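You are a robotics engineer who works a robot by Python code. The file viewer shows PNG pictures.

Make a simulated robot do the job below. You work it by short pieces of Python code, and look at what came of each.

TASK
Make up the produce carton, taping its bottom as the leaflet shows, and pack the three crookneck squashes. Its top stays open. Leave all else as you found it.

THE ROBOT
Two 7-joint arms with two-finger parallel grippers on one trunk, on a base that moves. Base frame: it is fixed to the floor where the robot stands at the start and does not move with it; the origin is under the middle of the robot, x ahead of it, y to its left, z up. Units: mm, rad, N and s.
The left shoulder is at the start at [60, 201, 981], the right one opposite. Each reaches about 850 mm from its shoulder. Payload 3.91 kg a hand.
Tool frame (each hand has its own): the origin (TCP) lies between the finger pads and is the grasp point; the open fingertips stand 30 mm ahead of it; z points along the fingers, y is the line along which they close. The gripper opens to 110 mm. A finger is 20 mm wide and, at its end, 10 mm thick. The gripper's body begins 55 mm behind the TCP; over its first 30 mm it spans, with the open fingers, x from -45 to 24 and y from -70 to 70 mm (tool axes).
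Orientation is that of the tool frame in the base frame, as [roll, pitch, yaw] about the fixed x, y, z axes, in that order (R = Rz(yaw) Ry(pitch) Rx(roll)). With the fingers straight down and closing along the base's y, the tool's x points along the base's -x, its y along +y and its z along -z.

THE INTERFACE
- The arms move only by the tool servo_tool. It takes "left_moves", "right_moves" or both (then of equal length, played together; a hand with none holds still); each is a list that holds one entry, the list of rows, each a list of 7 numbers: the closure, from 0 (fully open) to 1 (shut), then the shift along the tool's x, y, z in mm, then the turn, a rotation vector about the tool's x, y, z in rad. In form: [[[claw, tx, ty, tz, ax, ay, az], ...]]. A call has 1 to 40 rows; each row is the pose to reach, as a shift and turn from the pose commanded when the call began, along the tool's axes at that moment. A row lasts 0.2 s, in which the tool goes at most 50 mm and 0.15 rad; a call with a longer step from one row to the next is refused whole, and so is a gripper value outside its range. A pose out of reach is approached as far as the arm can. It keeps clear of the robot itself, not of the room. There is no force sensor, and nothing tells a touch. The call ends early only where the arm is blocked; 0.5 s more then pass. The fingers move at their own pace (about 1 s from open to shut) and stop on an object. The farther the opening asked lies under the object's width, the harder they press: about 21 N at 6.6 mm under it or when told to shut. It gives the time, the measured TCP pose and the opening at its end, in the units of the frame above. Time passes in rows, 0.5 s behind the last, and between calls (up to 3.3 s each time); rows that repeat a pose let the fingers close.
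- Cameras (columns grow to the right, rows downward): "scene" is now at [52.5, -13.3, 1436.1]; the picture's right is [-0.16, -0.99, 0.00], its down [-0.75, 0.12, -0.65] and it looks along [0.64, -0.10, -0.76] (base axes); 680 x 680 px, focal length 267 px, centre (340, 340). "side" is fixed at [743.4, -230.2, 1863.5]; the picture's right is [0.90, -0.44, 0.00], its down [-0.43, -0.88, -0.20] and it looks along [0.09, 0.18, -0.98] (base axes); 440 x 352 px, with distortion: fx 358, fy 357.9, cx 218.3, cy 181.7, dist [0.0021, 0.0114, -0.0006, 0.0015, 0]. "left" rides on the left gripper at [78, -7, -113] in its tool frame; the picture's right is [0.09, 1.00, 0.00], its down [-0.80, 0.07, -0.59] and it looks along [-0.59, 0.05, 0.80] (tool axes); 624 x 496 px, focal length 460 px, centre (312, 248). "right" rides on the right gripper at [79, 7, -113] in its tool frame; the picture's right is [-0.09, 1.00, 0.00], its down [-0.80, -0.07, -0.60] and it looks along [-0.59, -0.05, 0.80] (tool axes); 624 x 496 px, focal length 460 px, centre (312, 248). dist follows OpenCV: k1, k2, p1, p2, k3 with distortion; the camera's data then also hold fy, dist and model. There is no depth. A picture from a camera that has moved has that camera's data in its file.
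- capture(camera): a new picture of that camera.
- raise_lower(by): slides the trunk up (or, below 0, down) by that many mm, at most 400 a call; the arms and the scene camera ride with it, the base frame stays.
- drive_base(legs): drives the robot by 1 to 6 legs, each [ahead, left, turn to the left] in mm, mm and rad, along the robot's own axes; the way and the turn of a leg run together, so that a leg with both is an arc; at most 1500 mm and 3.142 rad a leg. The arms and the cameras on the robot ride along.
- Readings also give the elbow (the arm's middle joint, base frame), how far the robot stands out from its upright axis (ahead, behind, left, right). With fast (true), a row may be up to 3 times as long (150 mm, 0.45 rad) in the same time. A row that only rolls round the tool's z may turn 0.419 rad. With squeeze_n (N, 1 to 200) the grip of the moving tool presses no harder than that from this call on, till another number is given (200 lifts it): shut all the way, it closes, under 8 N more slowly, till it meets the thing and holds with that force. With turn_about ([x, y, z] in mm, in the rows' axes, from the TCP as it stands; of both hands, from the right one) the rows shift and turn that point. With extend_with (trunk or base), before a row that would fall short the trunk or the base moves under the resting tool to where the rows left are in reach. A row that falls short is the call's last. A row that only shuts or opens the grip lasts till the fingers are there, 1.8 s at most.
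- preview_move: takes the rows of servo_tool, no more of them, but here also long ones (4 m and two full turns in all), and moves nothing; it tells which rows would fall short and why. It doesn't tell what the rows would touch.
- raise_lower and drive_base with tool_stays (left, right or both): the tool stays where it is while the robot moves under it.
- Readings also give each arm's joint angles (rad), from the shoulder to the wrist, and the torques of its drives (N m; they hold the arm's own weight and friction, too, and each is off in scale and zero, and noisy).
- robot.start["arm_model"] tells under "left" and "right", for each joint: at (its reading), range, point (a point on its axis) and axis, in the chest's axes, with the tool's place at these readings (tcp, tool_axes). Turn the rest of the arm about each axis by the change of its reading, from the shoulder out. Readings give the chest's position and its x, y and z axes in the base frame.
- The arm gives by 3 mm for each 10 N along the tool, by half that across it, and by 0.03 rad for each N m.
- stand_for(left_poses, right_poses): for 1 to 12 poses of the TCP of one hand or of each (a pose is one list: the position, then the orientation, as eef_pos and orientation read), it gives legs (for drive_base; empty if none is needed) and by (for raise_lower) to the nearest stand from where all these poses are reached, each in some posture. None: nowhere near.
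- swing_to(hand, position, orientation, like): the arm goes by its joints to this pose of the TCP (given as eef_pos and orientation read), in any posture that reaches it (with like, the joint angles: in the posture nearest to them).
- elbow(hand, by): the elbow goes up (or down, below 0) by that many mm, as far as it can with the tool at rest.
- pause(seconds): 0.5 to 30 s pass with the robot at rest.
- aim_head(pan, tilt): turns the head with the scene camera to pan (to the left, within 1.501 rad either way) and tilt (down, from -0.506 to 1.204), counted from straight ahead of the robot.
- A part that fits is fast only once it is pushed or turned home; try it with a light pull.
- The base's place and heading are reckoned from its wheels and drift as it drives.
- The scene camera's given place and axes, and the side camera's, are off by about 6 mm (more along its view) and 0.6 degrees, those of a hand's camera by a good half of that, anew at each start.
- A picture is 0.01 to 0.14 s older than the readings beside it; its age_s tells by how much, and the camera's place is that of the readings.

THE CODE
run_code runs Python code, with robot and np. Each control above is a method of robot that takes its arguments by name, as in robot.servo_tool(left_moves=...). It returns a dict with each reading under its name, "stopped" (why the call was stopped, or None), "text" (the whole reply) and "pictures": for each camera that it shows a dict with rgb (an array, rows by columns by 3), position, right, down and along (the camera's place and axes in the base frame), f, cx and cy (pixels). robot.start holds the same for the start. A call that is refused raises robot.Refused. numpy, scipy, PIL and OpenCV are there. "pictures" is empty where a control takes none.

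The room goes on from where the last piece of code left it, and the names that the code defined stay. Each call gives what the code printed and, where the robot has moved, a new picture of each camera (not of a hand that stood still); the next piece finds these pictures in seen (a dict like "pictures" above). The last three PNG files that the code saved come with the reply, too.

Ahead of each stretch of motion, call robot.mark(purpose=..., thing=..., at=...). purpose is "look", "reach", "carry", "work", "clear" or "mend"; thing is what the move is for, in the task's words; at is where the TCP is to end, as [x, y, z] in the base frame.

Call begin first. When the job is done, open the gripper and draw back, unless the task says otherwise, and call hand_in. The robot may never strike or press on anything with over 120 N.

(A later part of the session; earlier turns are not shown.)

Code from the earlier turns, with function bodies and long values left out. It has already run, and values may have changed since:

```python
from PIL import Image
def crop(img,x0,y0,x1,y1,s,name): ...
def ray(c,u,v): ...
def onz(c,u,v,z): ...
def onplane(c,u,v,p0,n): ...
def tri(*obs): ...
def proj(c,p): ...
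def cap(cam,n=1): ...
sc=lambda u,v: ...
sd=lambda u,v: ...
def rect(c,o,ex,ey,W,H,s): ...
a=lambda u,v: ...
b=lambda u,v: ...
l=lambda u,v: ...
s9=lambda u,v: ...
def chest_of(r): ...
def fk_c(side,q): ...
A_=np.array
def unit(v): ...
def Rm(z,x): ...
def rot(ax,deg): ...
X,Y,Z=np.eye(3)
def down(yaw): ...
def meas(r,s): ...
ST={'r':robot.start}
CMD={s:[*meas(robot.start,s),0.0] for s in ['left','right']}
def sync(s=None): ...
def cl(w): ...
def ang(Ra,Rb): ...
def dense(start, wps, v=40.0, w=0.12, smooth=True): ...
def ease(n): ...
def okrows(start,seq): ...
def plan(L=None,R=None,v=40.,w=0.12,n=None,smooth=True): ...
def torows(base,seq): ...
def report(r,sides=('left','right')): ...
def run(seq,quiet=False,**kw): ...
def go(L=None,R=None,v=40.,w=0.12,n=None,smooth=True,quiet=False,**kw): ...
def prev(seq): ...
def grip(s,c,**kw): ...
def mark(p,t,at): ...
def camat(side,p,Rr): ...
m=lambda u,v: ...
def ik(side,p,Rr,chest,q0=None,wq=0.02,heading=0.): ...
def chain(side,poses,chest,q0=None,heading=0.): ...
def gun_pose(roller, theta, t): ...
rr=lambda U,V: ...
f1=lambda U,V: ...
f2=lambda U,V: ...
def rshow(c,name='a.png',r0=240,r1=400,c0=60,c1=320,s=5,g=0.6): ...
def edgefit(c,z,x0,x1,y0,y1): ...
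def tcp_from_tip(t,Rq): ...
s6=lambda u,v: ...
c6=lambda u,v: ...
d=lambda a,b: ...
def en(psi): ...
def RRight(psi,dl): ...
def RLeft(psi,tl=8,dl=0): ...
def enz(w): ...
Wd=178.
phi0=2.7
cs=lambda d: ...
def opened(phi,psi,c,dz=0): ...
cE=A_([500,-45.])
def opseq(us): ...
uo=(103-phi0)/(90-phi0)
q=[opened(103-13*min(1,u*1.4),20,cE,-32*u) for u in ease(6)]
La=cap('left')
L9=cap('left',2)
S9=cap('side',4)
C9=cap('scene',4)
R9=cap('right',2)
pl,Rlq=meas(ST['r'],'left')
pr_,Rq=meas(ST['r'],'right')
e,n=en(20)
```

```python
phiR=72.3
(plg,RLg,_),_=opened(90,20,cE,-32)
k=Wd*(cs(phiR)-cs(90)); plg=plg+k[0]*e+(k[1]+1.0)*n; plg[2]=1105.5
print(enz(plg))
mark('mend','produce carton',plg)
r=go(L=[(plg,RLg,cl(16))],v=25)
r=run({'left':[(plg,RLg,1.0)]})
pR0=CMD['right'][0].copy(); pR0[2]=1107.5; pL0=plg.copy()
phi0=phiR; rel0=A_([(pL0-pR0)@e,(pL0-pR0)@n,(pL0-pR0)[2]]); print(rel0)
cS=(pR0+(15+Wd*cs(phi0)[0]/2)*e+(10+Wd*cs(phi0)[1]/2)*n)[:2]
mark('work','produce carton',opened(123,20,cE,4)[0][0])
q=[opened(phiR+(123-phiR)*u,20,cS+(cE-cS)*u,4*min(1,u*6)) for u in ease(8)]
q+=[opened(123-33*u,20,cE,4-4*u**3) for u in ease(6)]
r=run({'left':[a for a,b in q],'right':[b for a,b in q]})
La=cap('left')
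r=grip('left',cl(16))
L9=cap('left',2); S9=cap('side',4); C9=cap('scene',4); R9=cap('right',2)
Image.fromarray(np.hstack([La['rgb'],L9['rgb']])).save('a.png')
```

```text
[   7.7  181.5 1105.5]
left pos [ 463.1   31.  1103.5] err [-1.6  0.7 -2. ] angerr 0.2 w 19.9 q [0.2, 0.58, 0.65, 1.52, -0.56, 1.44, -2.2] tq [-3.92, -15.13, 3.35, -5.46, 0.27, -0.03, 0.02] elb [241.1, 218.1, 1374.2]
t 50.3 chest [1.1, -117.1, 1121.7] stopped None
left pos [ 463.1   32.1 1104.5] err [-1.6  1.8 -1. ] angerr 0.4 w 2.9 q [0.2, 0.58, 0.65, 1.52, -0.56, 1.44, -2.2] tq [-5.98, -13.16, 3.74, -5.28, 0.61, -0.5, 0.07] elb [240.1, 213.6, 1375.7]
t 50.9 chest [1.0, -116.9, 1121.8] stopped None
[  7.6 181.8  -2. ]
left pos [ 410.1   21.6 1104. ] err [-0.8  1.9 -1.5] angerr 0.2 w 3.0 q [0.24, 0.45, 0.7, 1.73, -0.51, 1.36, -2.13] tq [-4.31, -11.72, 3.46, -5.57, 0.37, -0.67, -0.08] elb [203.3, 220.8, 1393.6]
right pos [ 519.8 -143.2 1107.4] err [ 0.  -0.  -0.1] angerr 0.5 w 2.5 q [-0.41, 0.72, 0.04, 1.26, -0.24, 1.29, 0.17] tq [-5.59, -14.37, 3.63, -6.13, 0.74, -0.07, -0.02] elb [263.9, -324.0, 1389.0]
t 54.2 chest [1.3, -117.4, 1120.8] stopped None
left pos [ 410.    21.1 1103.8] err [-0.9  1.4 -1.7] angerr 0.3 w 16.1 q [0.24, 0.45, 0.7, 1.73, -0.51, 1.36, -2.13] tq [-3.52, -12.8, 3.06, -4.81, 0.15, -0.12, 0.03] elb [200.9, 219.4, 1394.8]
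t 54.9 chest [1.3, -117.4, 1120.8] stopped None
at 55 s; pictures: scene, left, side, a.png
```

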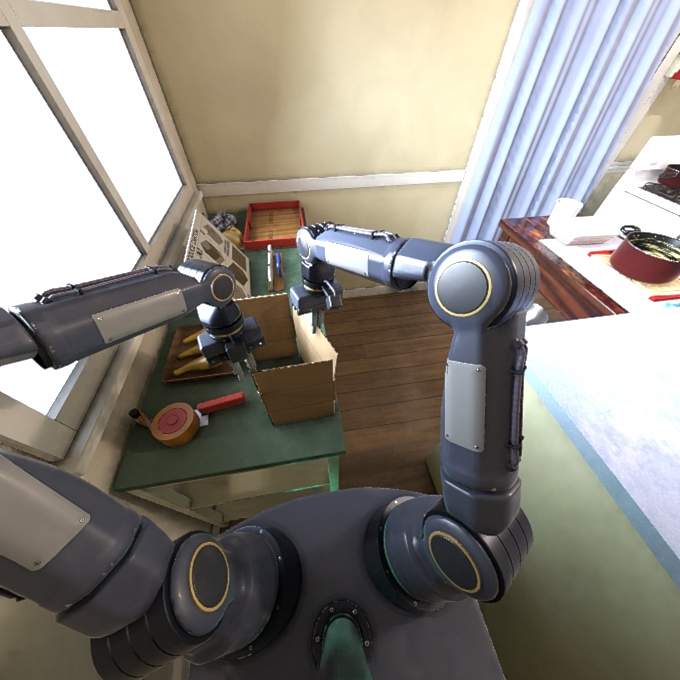

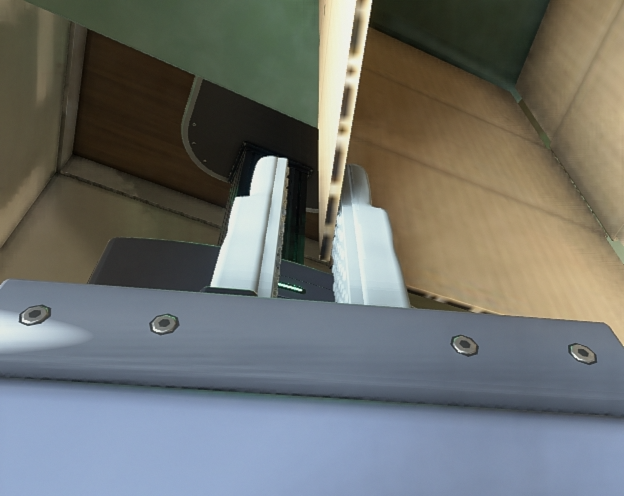

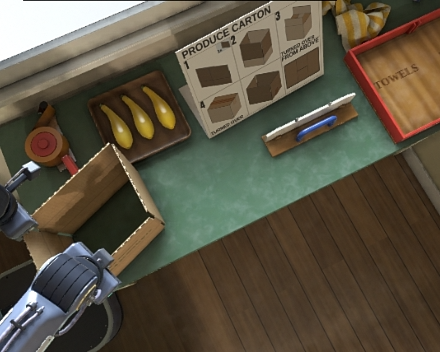

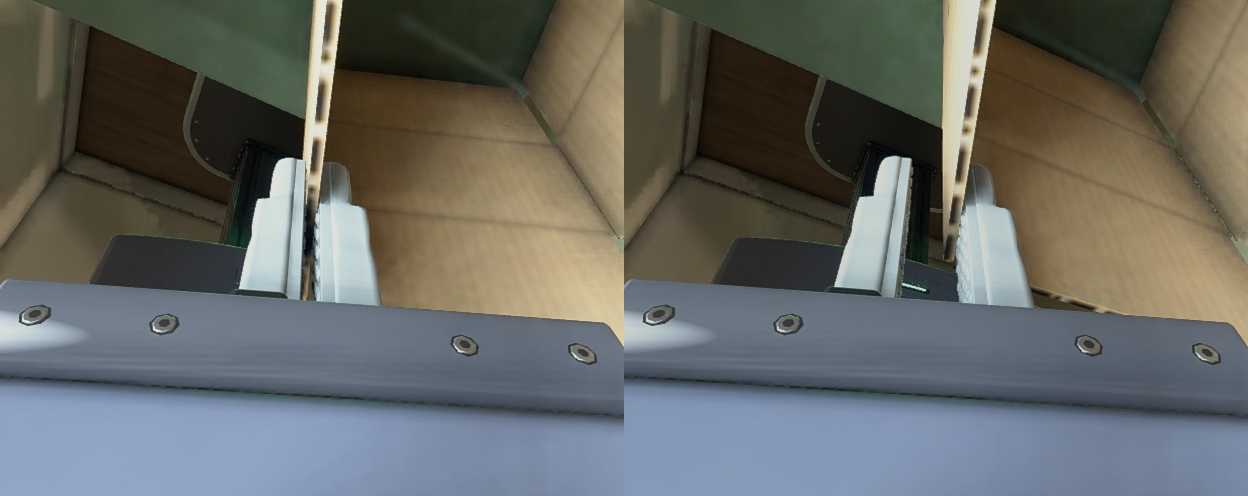

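```python
pr_,Rq=meas(ST['r'],'right'); report(ST['r'],['right'])
O=A_([519.8,-143.2,0.])
def P(a,b,z): return O+a*e+b*n+Z*z
def tcpK(Kp,Rq,kx=-10): return Kp-Rq[:,2]*30-Rq[:,0]*kx
l0=CMD['left'][0].copy(); RLm=RLeft(20,-10)
pB=tcpK(P(203,140,1120),RLm)
mark('reach','produce carton',pB-Z*42)
r0=CMD['right'][0].copy()
seq=plan(L=[(l0+Z*30-n*2,RLeft(20)),(P(-10,186,1152),RLeft(20,4),cl(8)),(P(110,175,1156),RLeft(20,-4),1.0),(pB,RLm,1.0)],R=[(r0-Z*5.5,None)])
prev(seq); r=run(seq)
L9=cap('left',2); S9=cap('side',4); C9=cap('scene',4); R9=cap('right',2)
```

```text
right pos [ 519.6 -142.3 1107.8] err [-0.2  0.9  0.3] angerr 0.3 w 2.7 q [-0.4, 0.73, 0.04, 1.26, -0.24, 1.3, 0.17] tq [-4.76, -14.42, 2.69, -6.02, 0.16, -0.17, -0.04] elb [267.1, -321.9, 1389.6]
t 54.9 chest [1.3, -117.4, 1120.8] stopped None
every row is in reach
left pos [ 666.1   60.2 1149.7] err [-0.9  0.8 -1.6] angerr 0.3 w 0.2 q [-0.04, 0.97, 0.53, 0.62, -0.87, 1.59, -2.5] tq [-6.35, -20.55, 1.64, -4.51, -0.15, -0.42, 0.12] elb [335.7, 139.9, 1304.9]
right pos [ 518.1 -142.3 1107. ] err [-1.7  0.9  5. ] angerr 0.4 w 2.7 q [-0.41, 0.73, 0.04, 1.26, -0.24, 1.29, 0.17] tq [-4.07, -9.93, 1.67, -4.29, -0.07, -0.36, -0.03] elb [267.1, -321.9, 1389.6]
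t 57.3 chest [1.2, -117.9, 1120.8] stopped None
at 57 s; pictures: scene, left, side
```

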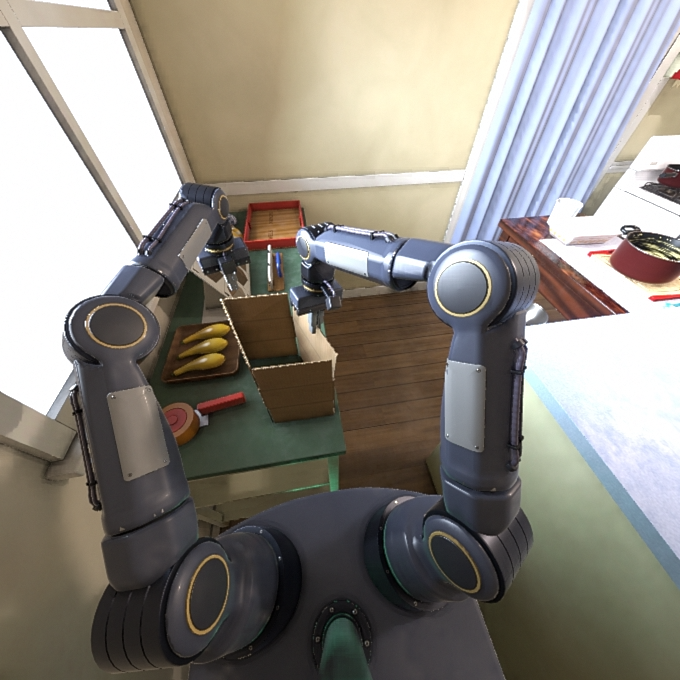

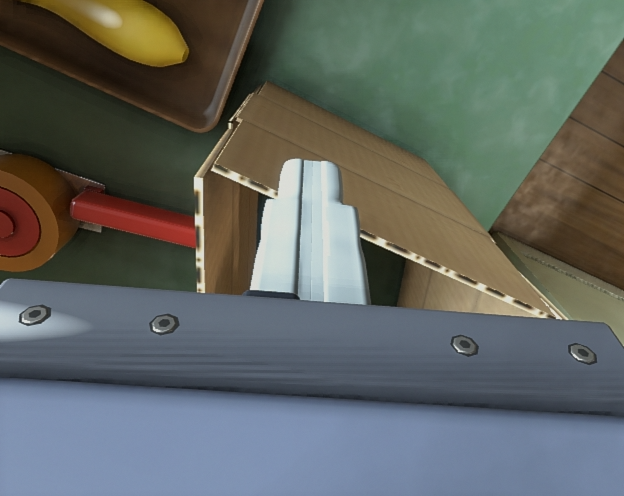

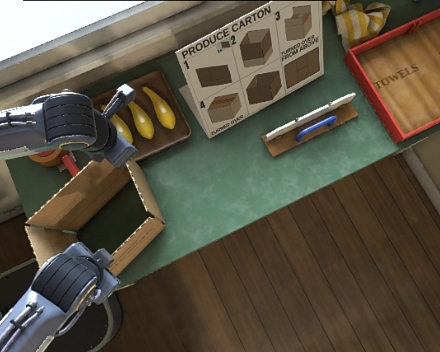

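```python
def enz(w): return A_([(w-O)@e,(w-O)@n,w[2]])
crop(L9['rgb'],180,60,580,330,3,'a.png')
for nm,u,v,z in [('B corner A side',214,169,1101),('B edge',362,235,1101),('B edge',548,314,1101),('A corner',198,178,1105),('A edge',200,290,1105),('bottom AB',266,82,822),('bottom B',420,158,822),('hinge AB',236,123,1011)]:
    print(nm,enz(onz(L9,u,v,z)))
print(enz(tri((L9,214,169),(C9,223,299))[0]),enz(tri((L9,198,178),(C9,219,301))[0]))
crop(C9['rgb'],205,280,350,435,8,'b.png')
```

```text
B corner A side [ 210.   178.4 1101. ]
B edge [ 186.3  116.8 1101. ]
B edge [ 153.    25.3 1101. ]
A corner [ 207.2  183.8 1105. ]
A edge [ 156.3  184.3 1105. ]
bottom AB [208.2 179.2 822. ]
bottom B [148.4  21.5 822. ]
hinge AB [ 209.   181.8 1011. ]
[ 209.2  178.2 1098.7] [ 205.1  187.1 1098.8]
at 57 s; pictures: a.png, b.png
```

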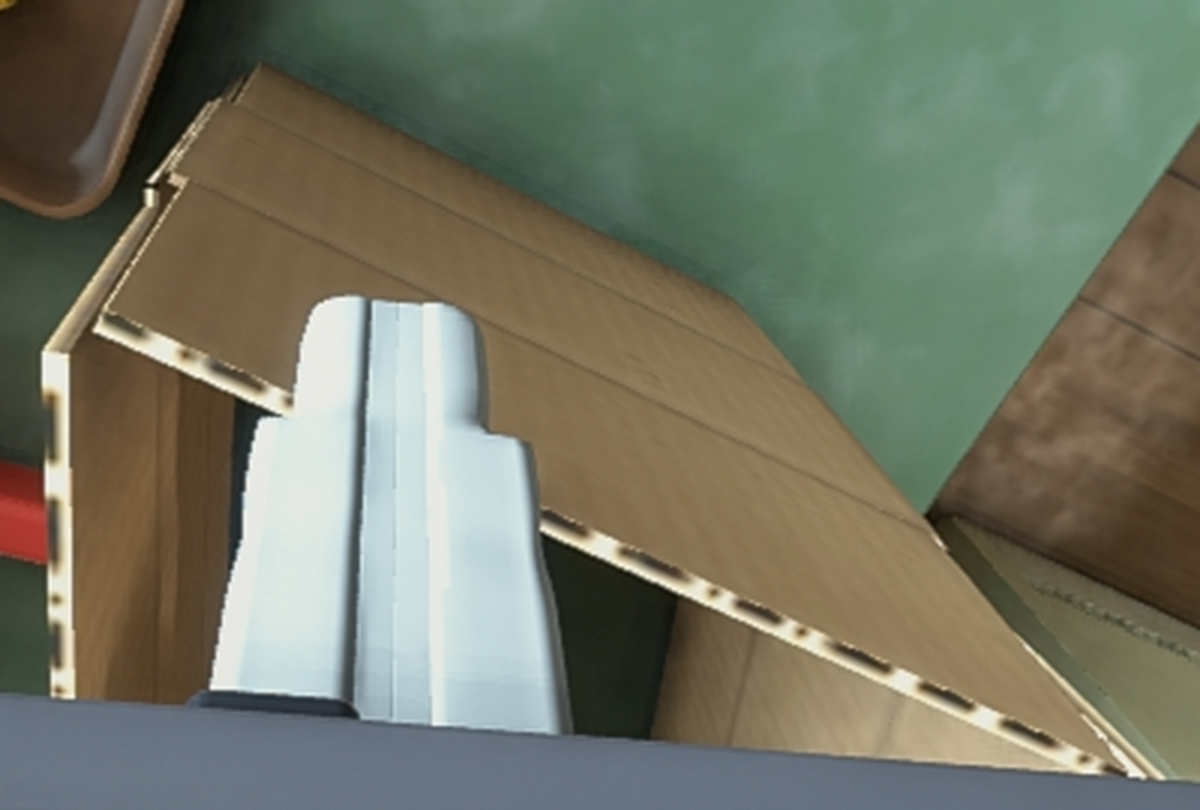

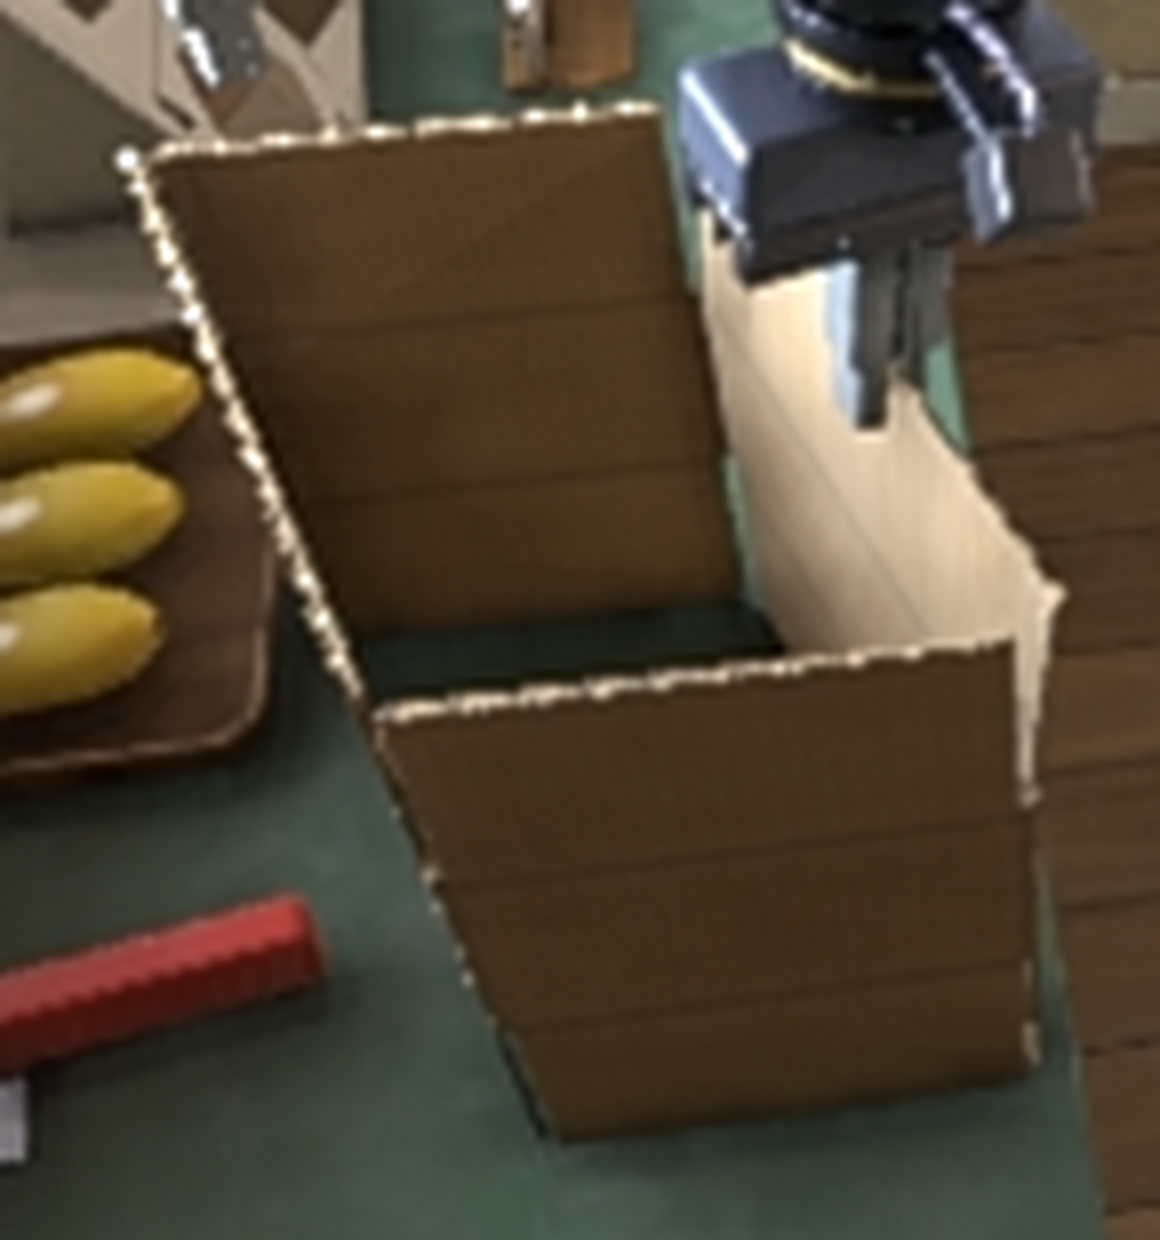

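```python
eH,zH=145.5,1011.
def arcB(al,r=68,t=2.):
    a_=np.radians(al); u=min(al/90,1)
    Rq=RLeft(20,0+8*u)
    Kp=P(eH-r*np.sin(a_)+t*np.cos(a_),132-18*u,zH+r*np.cos(a_)+t*np.sin(a_))
    return (tcpK(Kp,Rq),Rq,1.0)
mark('work','produce carton',arcB(98)[0])
wp=[(tcpK(P(208,140,1100),RLm),RLm),(tcpK(P(204,140,1081),RLm),RLm),(tcpK(P(175,136,1079),RLeft(20,-5)),RLeft(20,-5))]+[arcB(a_) for a_ in (0,15,30,45)]
seq=plan(L=wp,v=18); r=run(seq); report(r,['right'])
C9=cap('scene',3); crop(C9['rgb'],205,280,350,435,7,'b.png')
```

```text
left pos [ 581.5   10.1 1090.2] err [-0.4 -0.2  0.5] angerr 0.6 w 0.2 q [0.05, 0.89, 0.6, 1.04, -0.73, 1.54, -2.27] tq [-5.77, -15.3, 2.69, -2.58, 0.71, 0.22, 0.06] elb [321.4, 168.7, 1315.5]
t 59.7 chest [0.9, -117.6, 1120.4] stopped None
right pos [ 518.1 -142.  1106.9] err [-1.7  1.2  4.9] angerr 0.4 w 2.7 q [-0.41, 0.73, 0.04, 1.26, -0.24, 1.29, 0.17] tq [-3.96, -10.23, 1.78, -4.27, 0.0, -0.35, -0.02] elb [268.5, -321.2, 1392.4]
t 59.7 chest [0.9, -117.6, 1120.4] stopped None
at 60 s; pictures: scene, left, side, b.png
```

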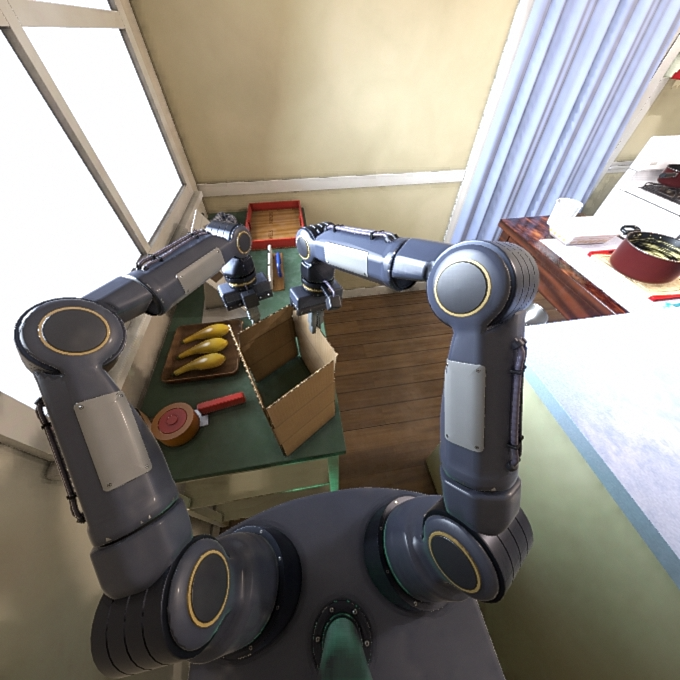

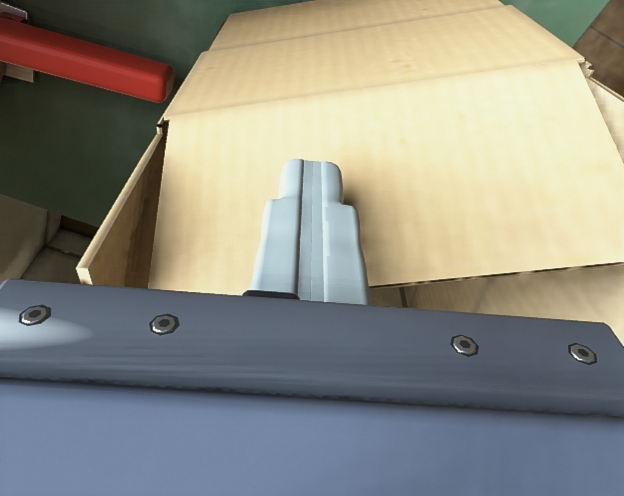

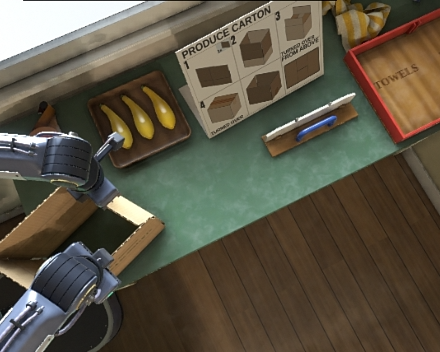

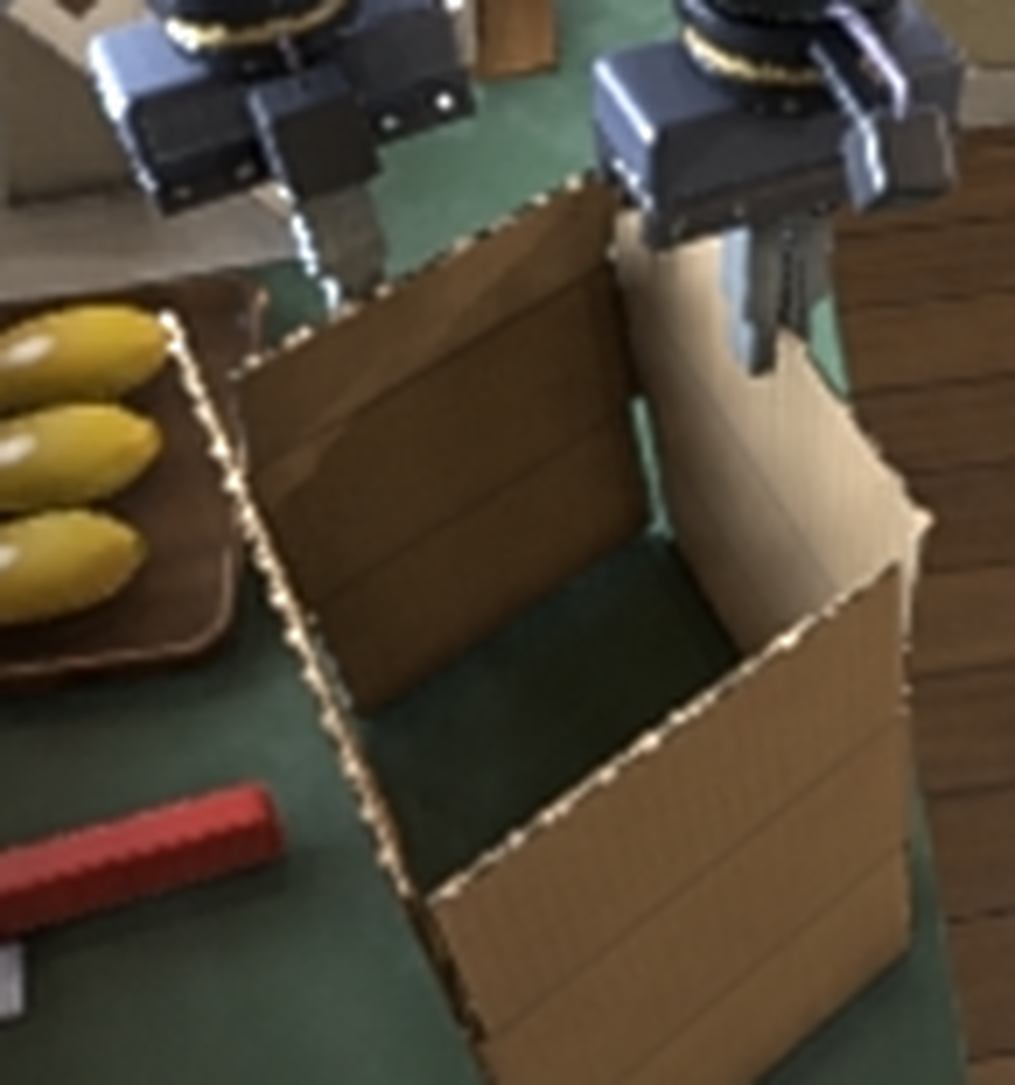

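```python
L9=cap('left',2); S9=cap('side',3)
for nm,u,v,z in [('hinge A side',169,121,1011),('hinge C side',580,61,1011),('A corner',82,268,1105),('bottom AB',230,13,822),("hinge' A side",203,54,915),("hinge' C",503,4,915)]:
    print(nm,enz(onz(L9,u,v,z)))
h1=onz(L9,169,121,1011); h2=onz(L9,580,61,1011); hdv=unit(h1-h2); inn=np.cross(Z,hdv)
print('phi',np.degrees(np.arctan2(hdv@n,hdv@e)),np.linalg.norm(h1-h2))
for al in (10,15,20,25,30,35):
    d_=Z*np.cos(np.radians(al))+inn*np.sin(np.radians(al))
    w=onplane(L9,400,286,h1,np.cross(hdv,d_)); w2=onplane(L9,615,264,h1,np.cross(hdv,d_)); print(al,'flap length',round((w-h1)@d_,1),round((w2-h1)@d_,1),enz(w2))
p,Rq=meas(ST['r'],'left'); print('K',enz(p+Rq[:,2]*30-Rq[:,0]*10))
```

```text
hinge A side [ 106.3  185.7 1011. ]
hinge C side [ 147.2   19.3 1011. ]
A corner [ 105.2  187.5 1105. ]
bottom AB [106.4 185.6 822. ]
hinge' A side [104.9 188.7 915. ]
hinge' C [147.4  19.9 915. ]
phi 103.78901086324835 171.34352733581937
10 flap length 99.1 99.2 [ 123.6   43.3 1108.7]
15 flap length 93.8 93.9 [ 117.9   36.6 1101.7]
20 flap length 89.7 89.8 [ 112.8   30.6 1095.4]
25 flap length 86.6 86.7 [ 108.    25.  1089.6]
30 flap length 84.3 84.4 [ 103.6   19.8 1084.1]
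35 flap length 82.7 82.8 [  99.4   14.8 1078.9]
K [  98.7  122.9 1060.8]
at 60 s; pictures: none, as the robot has not moved
```

```python
def arcB(al,r=77,t=2.):
    a_=np.radians(al); u=min(al/90,1)
    Rq=RLeft(20,3+9*u)
    Kp=P(eH-r*np.sin(a_)+t*np.cos(a_),124-8*u,zH+r*np.cos(a_)+t*np.sin(a_))
    return (tcpK(Kp,Rq),Rq,1.0)
wp=[arcB(a_) for a_ in (19,32,45,60)]
r=go(L=wp,v=16); report(r,['right'])
def stateB(c):
    pass
L9=cap('left',2); C9=cap('scene',3); crop(C9['rgb'],205,280,350,435,7,'b.png')
```

```text
left pos [ 568.2    0.9 1083.7] err [0.3 0.3 4.4] angerr 0.3 w 0.2 q [0.07, 0.92, 0.64, 1.03, -0.7, 1.6, -2.26] tq [-5.41, -12.36, 1.71, -1.02, 0.5, -0.13, 0.15] elb [329.0, 173.7, 1308.6]
t 61.8 chest [1.0, -117.1, 1122.5] stopped None
right pos [ 518.4 -142.6 1106.8] err [-1.4  0.6  4.8] angerr 0.5 w 2.7 q [-0.4, 0.73, 0.04, 1.26, -0.24, 1.3, 0.17] tq [-4.71, -10.19, 2.33, -4.21, 0.09, -0.2, -0.01] elb [265.2, -323.6, 1385.8]
t 61.8 chest [1.0, -117.1, 1122.5] stopped None
at 62 s; pictures: scene, left, side, b.png
```

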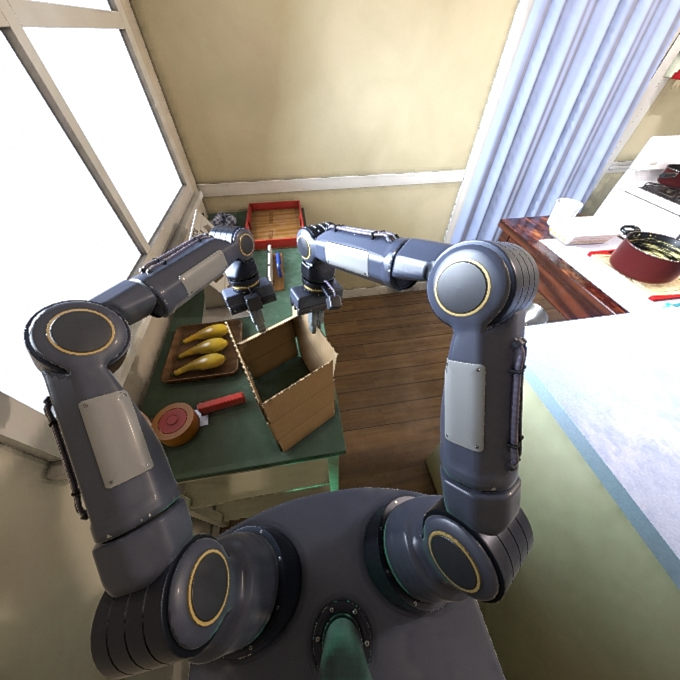

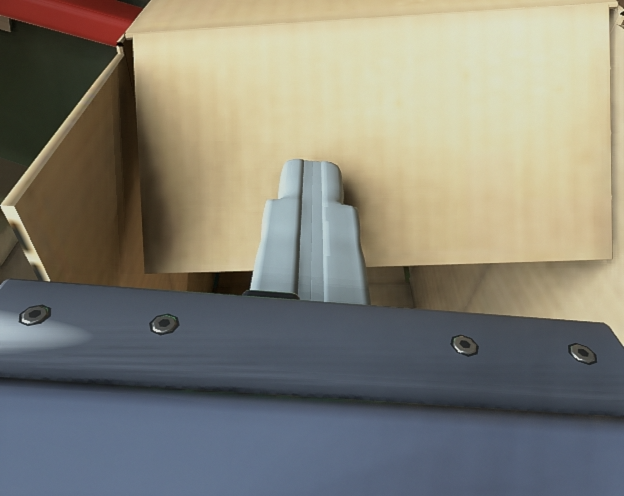

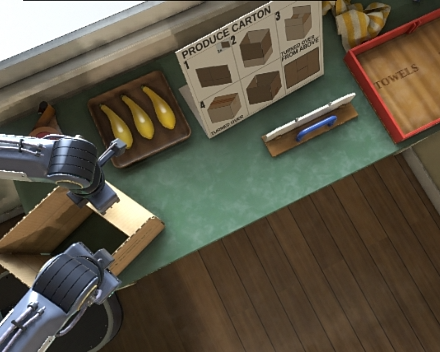

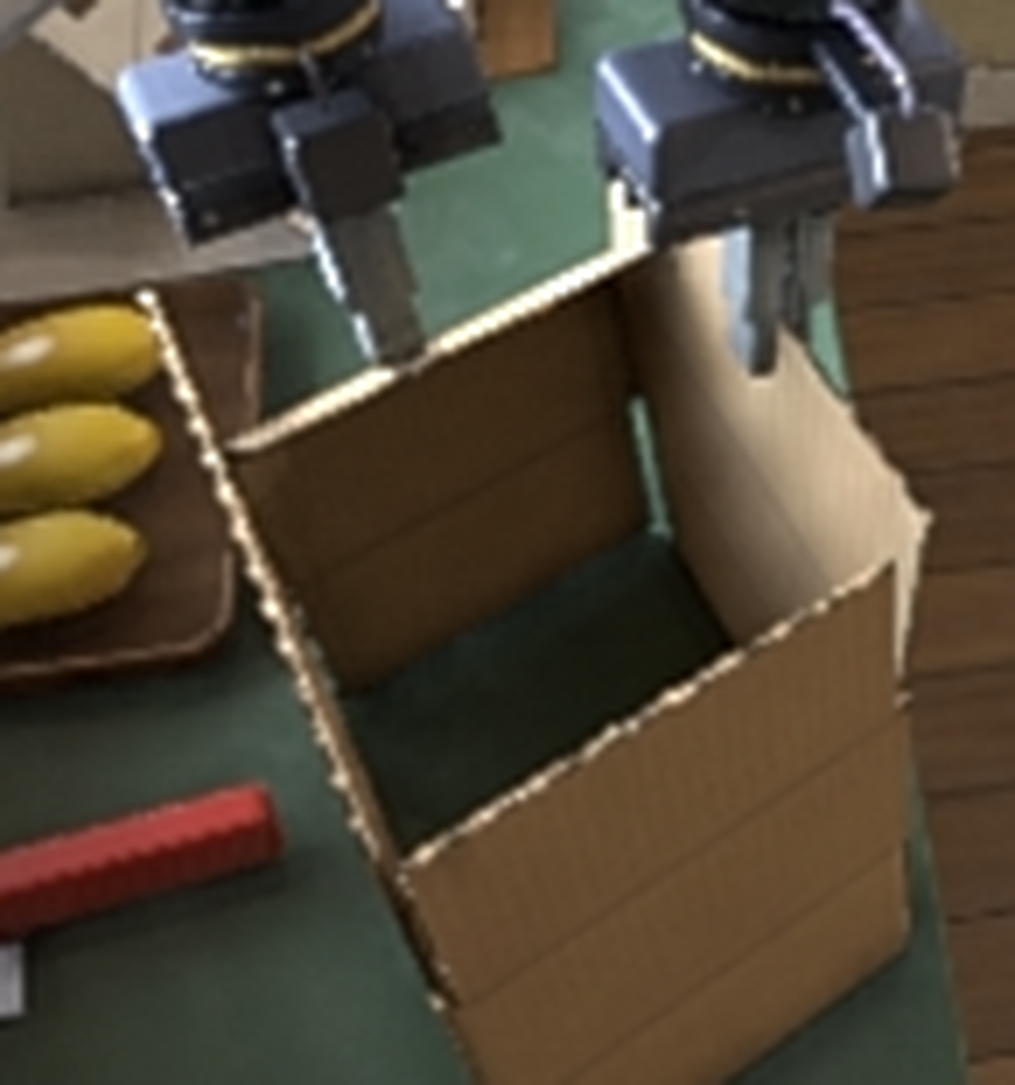

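```python
def flapstate(c,hA,hC,cA,cC,zh=1011):
    h1=onz(c,*hA,zh); h2=onz(c,*hC,zh); hdv=unit(h1-h2); inn=np.cross(Z,hdv)
    print('hinge',enz(h1),enz(h2),'phi %.1f'%np.degrees(np.arctan2(hdv@n,hdv@e)),'len %.1f'%np.linalg.norm(h1-h2))
    for nm,q,h in (('A',cA,h1),('C',cC,h2)):
        w=onplane(c,*q,h,hdv); v=w-h; print(nm,enz(w),'len %.1f'%np.linalg.norm(v),'alpha %.1f'%np.degrees(np.arctan2(v@inn,v@Z)))
    best=[]
    for al in np.arange(0,130,1.):
        d_=Z*np.cos(np.radians(al))+inn*np.sin(np.radians(al))
        w1=onplane(c,*cA,h1,np.cross(hdv,d_)); w2=onplane(c,*cC,h1,np.cross(hdv,d_))
        best.append((abs(np.linalg.norm(w1-w2)-np.linalg.norm(h1-h2)),al,(w1-h1)@d_,enz(w1),enz(w2)))
    print(min(best,key=lambda t:t[0]))
flapstate(L9,(133,40),(608,7),(145,273),(611,259))
p,Rq=meas(ST['r'],'left'); print('K',enz(p+Rq[:,2]*30-Rq[:,0]*10))
```

```text
hinge [ 118.4  187.5 1011. ] [ 144.8   20.1 1011. ] phi 99.0 len 169.5
A [  57.   177.8 1070.7] len 86.2 alpha 46.2
C [  80.4    9.9 1070.1] len 88.0 alpha 47.8
(np.float64(0.1743740408258816), np.float64(47.0), np.float64(86.28369898583492), array([  56. ,  178.2, 1069.8]), array([  81.2,   10.8, 1070.9]))
K [  80.3  118.8 1055.6]
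at 62 s; pictures: none, as the robot has not moved
```

```python
def KB(a,b,z,tl): Rq=RLeft(20,tl); return (tcpK(P(a,b,z),Rq),Rq,1.0)
r=go(L=[KB(84,118,1040,8),KB(79,117,1022,7),KB(76,117,1001,6)],v=12); report(r,['right'])
L9=cap('left',2); C9=cap('scene',3); crop(C9['rgb'],205,280,350,435,7,'b.png')
p,Rq=meas(ST['r'],'left'); print('K',enz(p+Rq[:,2]*30-Rq[:,0]*10))
```

```text
left pos [ 562.7   -1.7 1044.2] err [-0.8  1.1 14.4] angerr 0.5 w 0.2 q [0.09, 0.93, 0.62, 1.16, -0.75, 1.45, -2.21] tq [-3.84, -2.36, -0.68, 1.82, 0.83, -1.72, 0.1] elb [329.6, 174.7, 1300.7]
t 63.5 chest [-2.4, -118.5, 1120.9] stopped None
right pos [ 518.8 -146.  1107.3] err [-1.  -2.8  5.3] angerr 1.2 w 3.2 q [-0.41, 0.74, 0.03, 1.25, -0.26, 1.31, 0.16] tq [-6.15, -8.95, 4.43, -4.18, 1.63, -1.24, 0.29] elb [266.8, -320.7, 1388.8]
t 63.5 chest [-2.4, -118.5, 1120.9] stopped None
K [  75.9  118.4 1015.3]
at 63 s; pictures: scene, right, left, side, b.png
```

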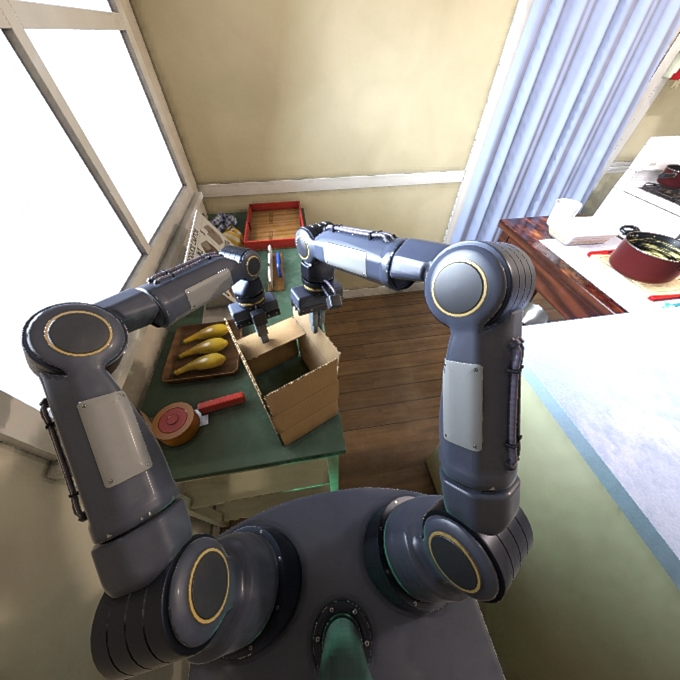

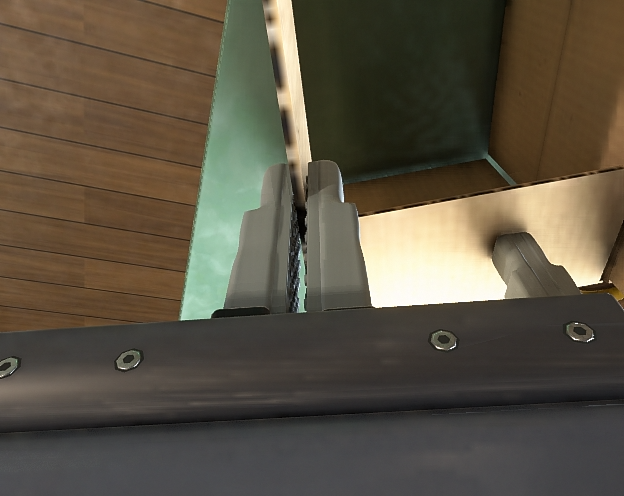

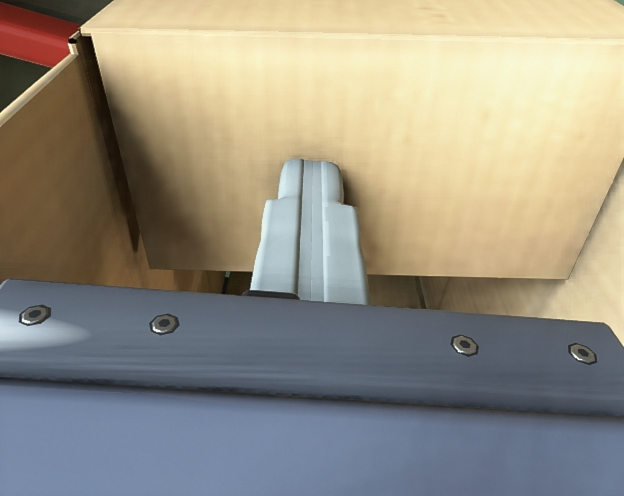

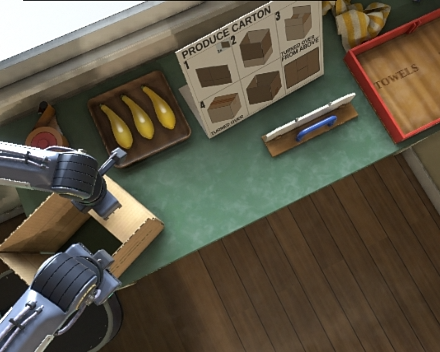

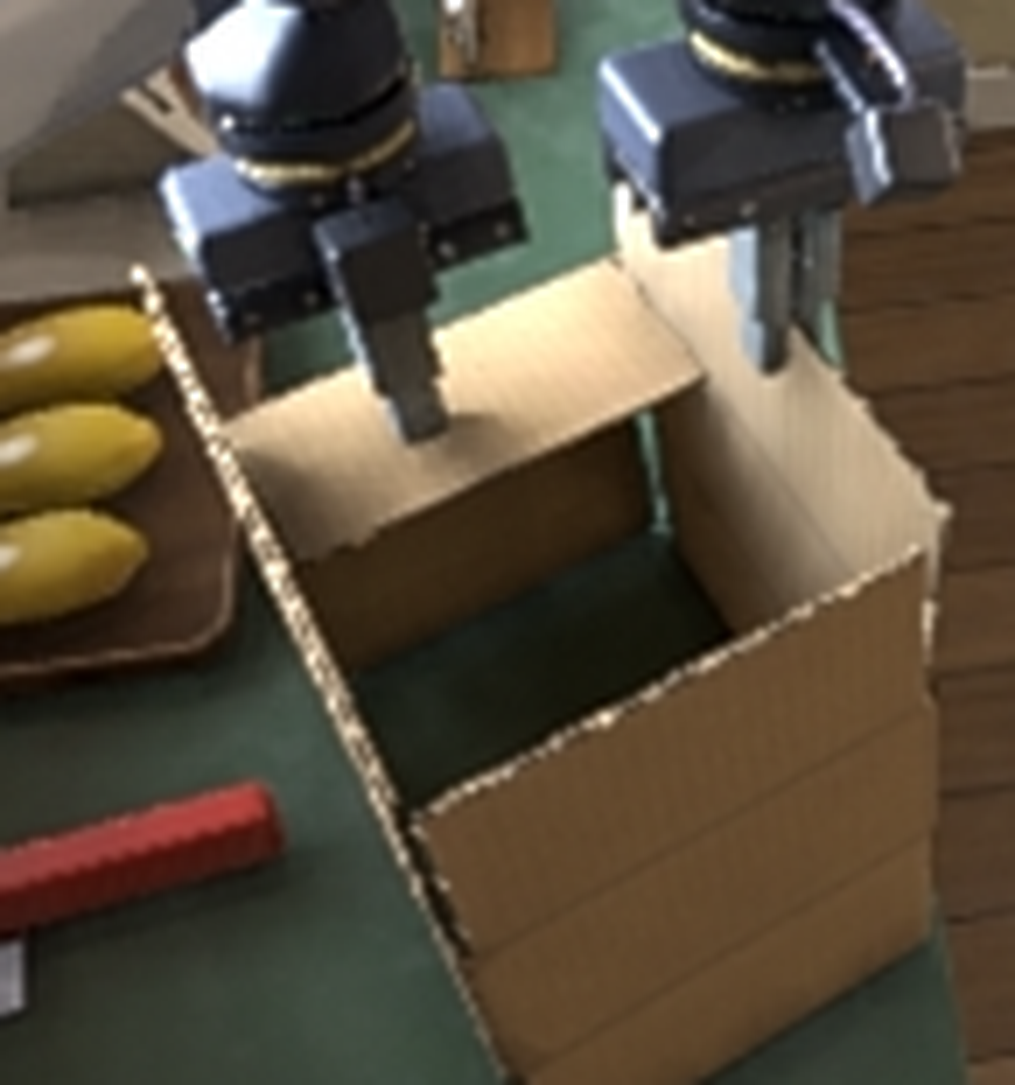

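```python
R9=cap('right',2); S9=cap('side',3)
flapstate(L9,(91,34),(640,41),(150,268),(569,279))
for nm,u,v,z in [('C flap corner',569,279,1019),('C flap side',622,156,1014),('A side',150,268,1019)]: print(nm,enz(onz(L9,u,v,z)))
print(enz(tri((L9,150,268),(C9,205+305/7,280+563/7))[0]),enz(tri((L9,569,279),(C9,205+704/7,280+376/7))[0]))
crop(S9['rgb'],0,150,180,310,6,'a.png')
```

```text
hinge [ 131.4  185.6 1011. ] [ 143.7   29.  1011. ] phi 94.5 len 157.1
A [  46.5  178.9 1019.8] len 85.6 alpha 84.1
C [  68.4   23.1 1032.3] len 78.5 alpha 74.3
(np.float64(0.40621168530552154), np.float64(78.0), np.float64(79.32804988996043), array([  54.4,  175.7, 1027.5]), array([  64.4,   19.4, 1028. ]))
C flap corner [  55.8   11.6 1019. ]
C flap side [ 109.    16.5 1014. ]
A side [  45.6  179.2 1019. ]
[  41.6  179.8 1015.1] [  53.7    9.9 1016.7]
at 63 s; pictures: a.png
```

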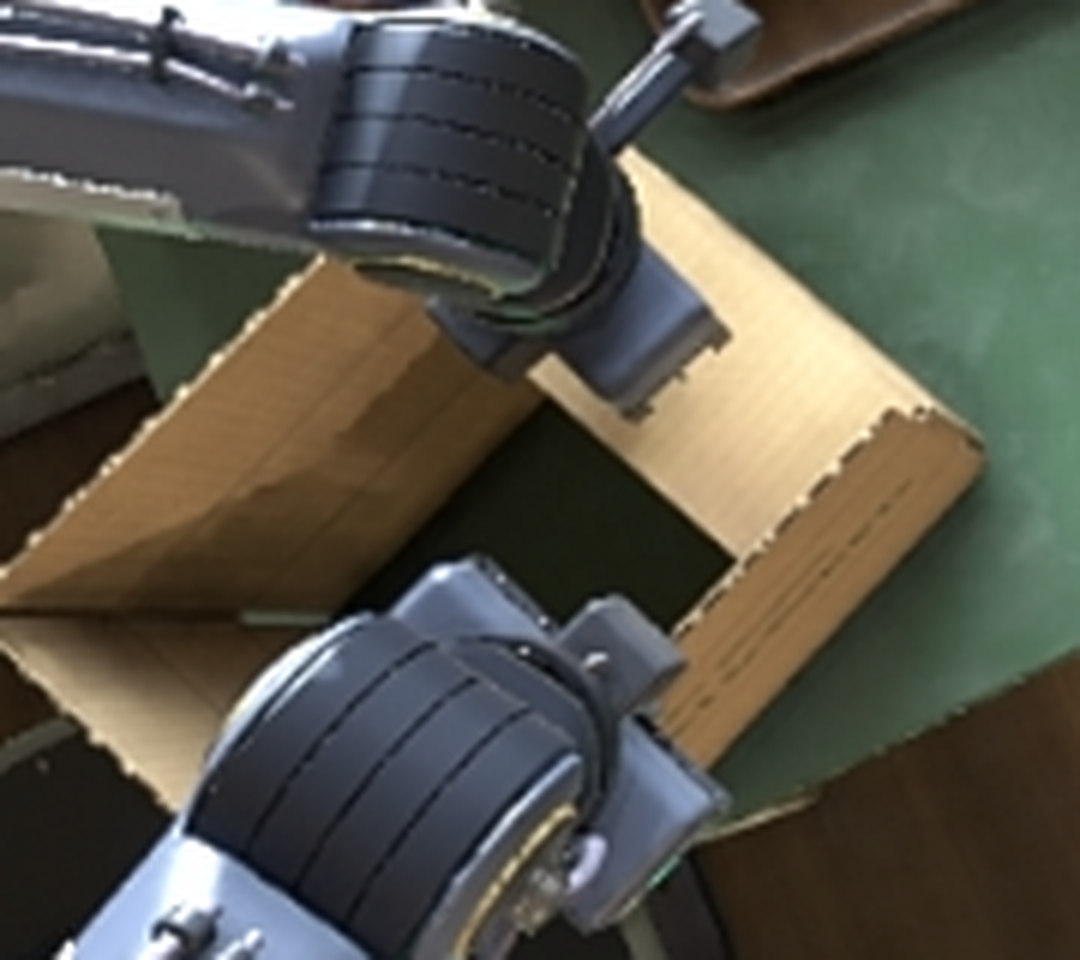

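```python
r=go(L=[KB(78,118,1010,5),KB(85,119,1010,4)],v=6); report(r,['right'])
r=go(L=[KB(86,119,999,3)],v=6); report(r,['right'])
L9=cap('left',2); C9=cap('scene',3); crop(C9['rgb'],205,280,350,435,7,'b.png')
p,Rq=meas(ST['r'],'left'); print('K',enz(p+Rq[:,2]*30-Rq[:,0]*10))
```

```text
left pos [ 568.2    2.5 1041.2] err [-2.1  0.7  2. ] angerr 0.3 w 0.2 q [0.1, 0.92, 0.61, 1.17, -0.76, 1.43, -2.21] tq [-5.51, -16.31, 2.91, -3.95, -0.05, -1.0, 0.06] elb [324.5, 176.3, 1304.3]
t 64.7 chest [1.0, -117.4, 1120.6] stopped None
right pos [ 519.2 -143.7 1107.9] err [-0.6 -0.5  5.9] angerr 0.3 w 2.6 q [-0.41, 0.73, 0.04, 1.25, -0.24, 1.31, 0.17] tq [-4.8, -10.23, 2.4, -3.77, 0.34, -0.61, -0.01] elb [267.0, -323.1, 1391.4]
t 64.7 chest [1.0, -117.4, 1120.6] stopped None
left pos [ 569.3    4.  1029.3] err [-1.5  2.   0.9] angerr 0.2 w 0.2 q [0.1, 0.92, 0.6, 1.2, -0.78, 1.38, -2.2] tq [-5.18, -16.24, 3.28, -3.95, 0.0, -0.64, 0.1] elb [325.7, 181.4, 1302.4]
t 65.5 chest [1.2, -117.4, 1120.8] stopped None
right pos [ 519.1 -143.7 1107.9] err [-0.7 -0.5  5.9] angerr 0.3 w 2.6 q [-0.41, 0.73, 0.04, 1.25, -0.24, 1.31, 0.17] tq [-4.61, -10.43, 2.45, -3.74, 0.36, -0.52, -0.05] elb [267.0, -323.1, 1391.4]
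t 65.5 chest [1.2, -117.4, 1120.8] stopped None
K [ 85.3 121.4 999.9]
at 66 s; pictures: scene, left, side, b.png
```

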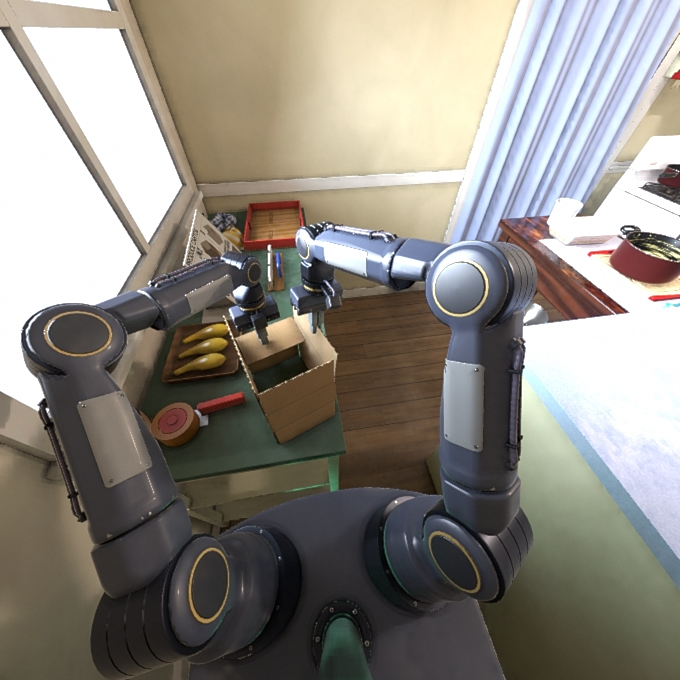

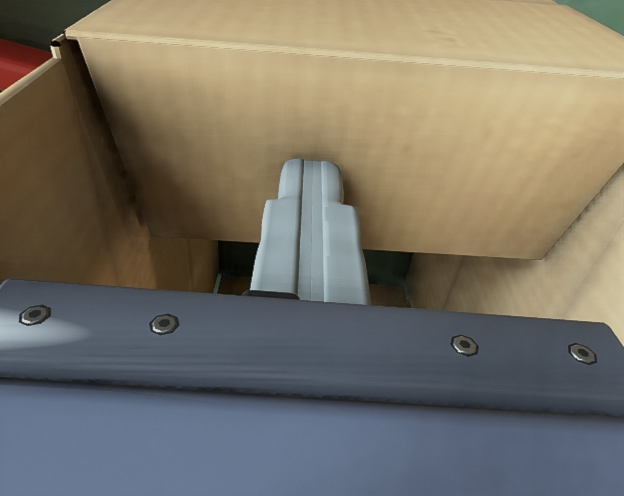

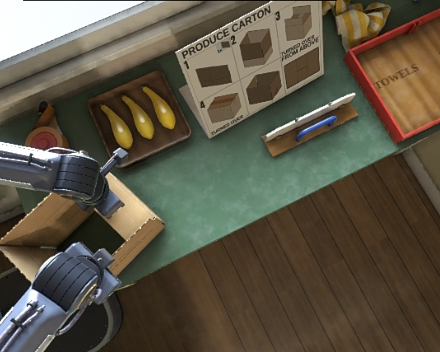

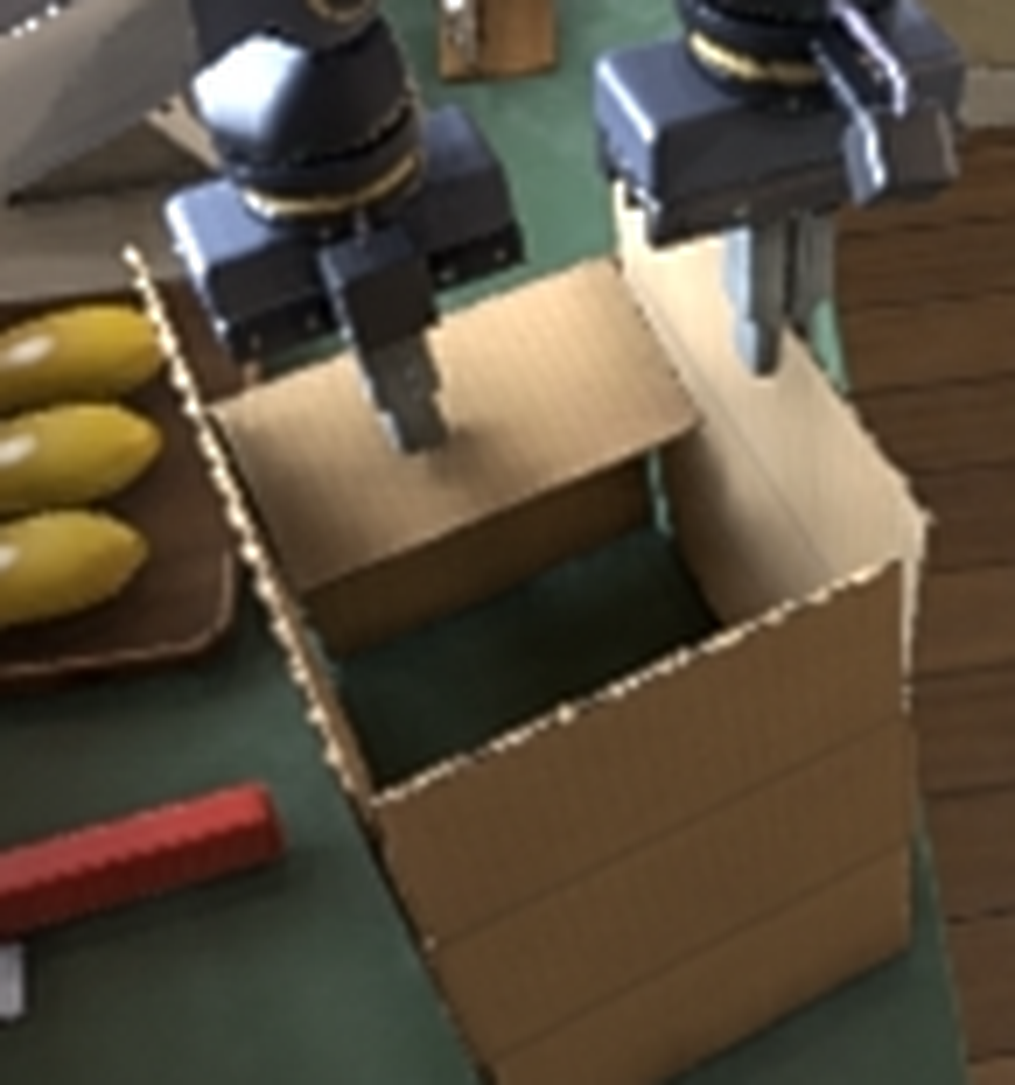

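```python
def KD(a,b,z,tl): Rq=RLeft(20,tl); return (tcpK(P(a,b,z),Rq,10),Rq,1.0)
mark('reach','produce carton',KD(-124,117,1088,-3)[0])
seq=plan(L=[KB(87,123,1035,3),KB(80,150,1110,2),KD(-10,160,1124,0),KD(-118,135,1122,-3),KD(-128,120,1110,-3),KD(-125,117,1088,-3)],v=38)
prev(seq); r=run(seq)
L9=cap('left',2); C9=cap('scene',3); R9=cap('right',2); crop(C9['rgb'],205,280,350,455,6,'b.png')
```

```text
every row is in reach
left pos [ 350.3  -78.8 1115.8] err [-1.2  1.2 -1.6] angerr 0.1 w 0.2 q [-0.06, 0.43, 0.78, 1.89, -0.61, 1.26, -1.69] tq [-3.29, -10.68, 2.66, -5.32, 0.02, -0.26, 0.06] elb [198.0, 179.7, 1414.4]
t 68.5 chest [0.9, -117.5, 1121.0] stopped None
at 69 s; pictures: scene, left, side, b.png
```

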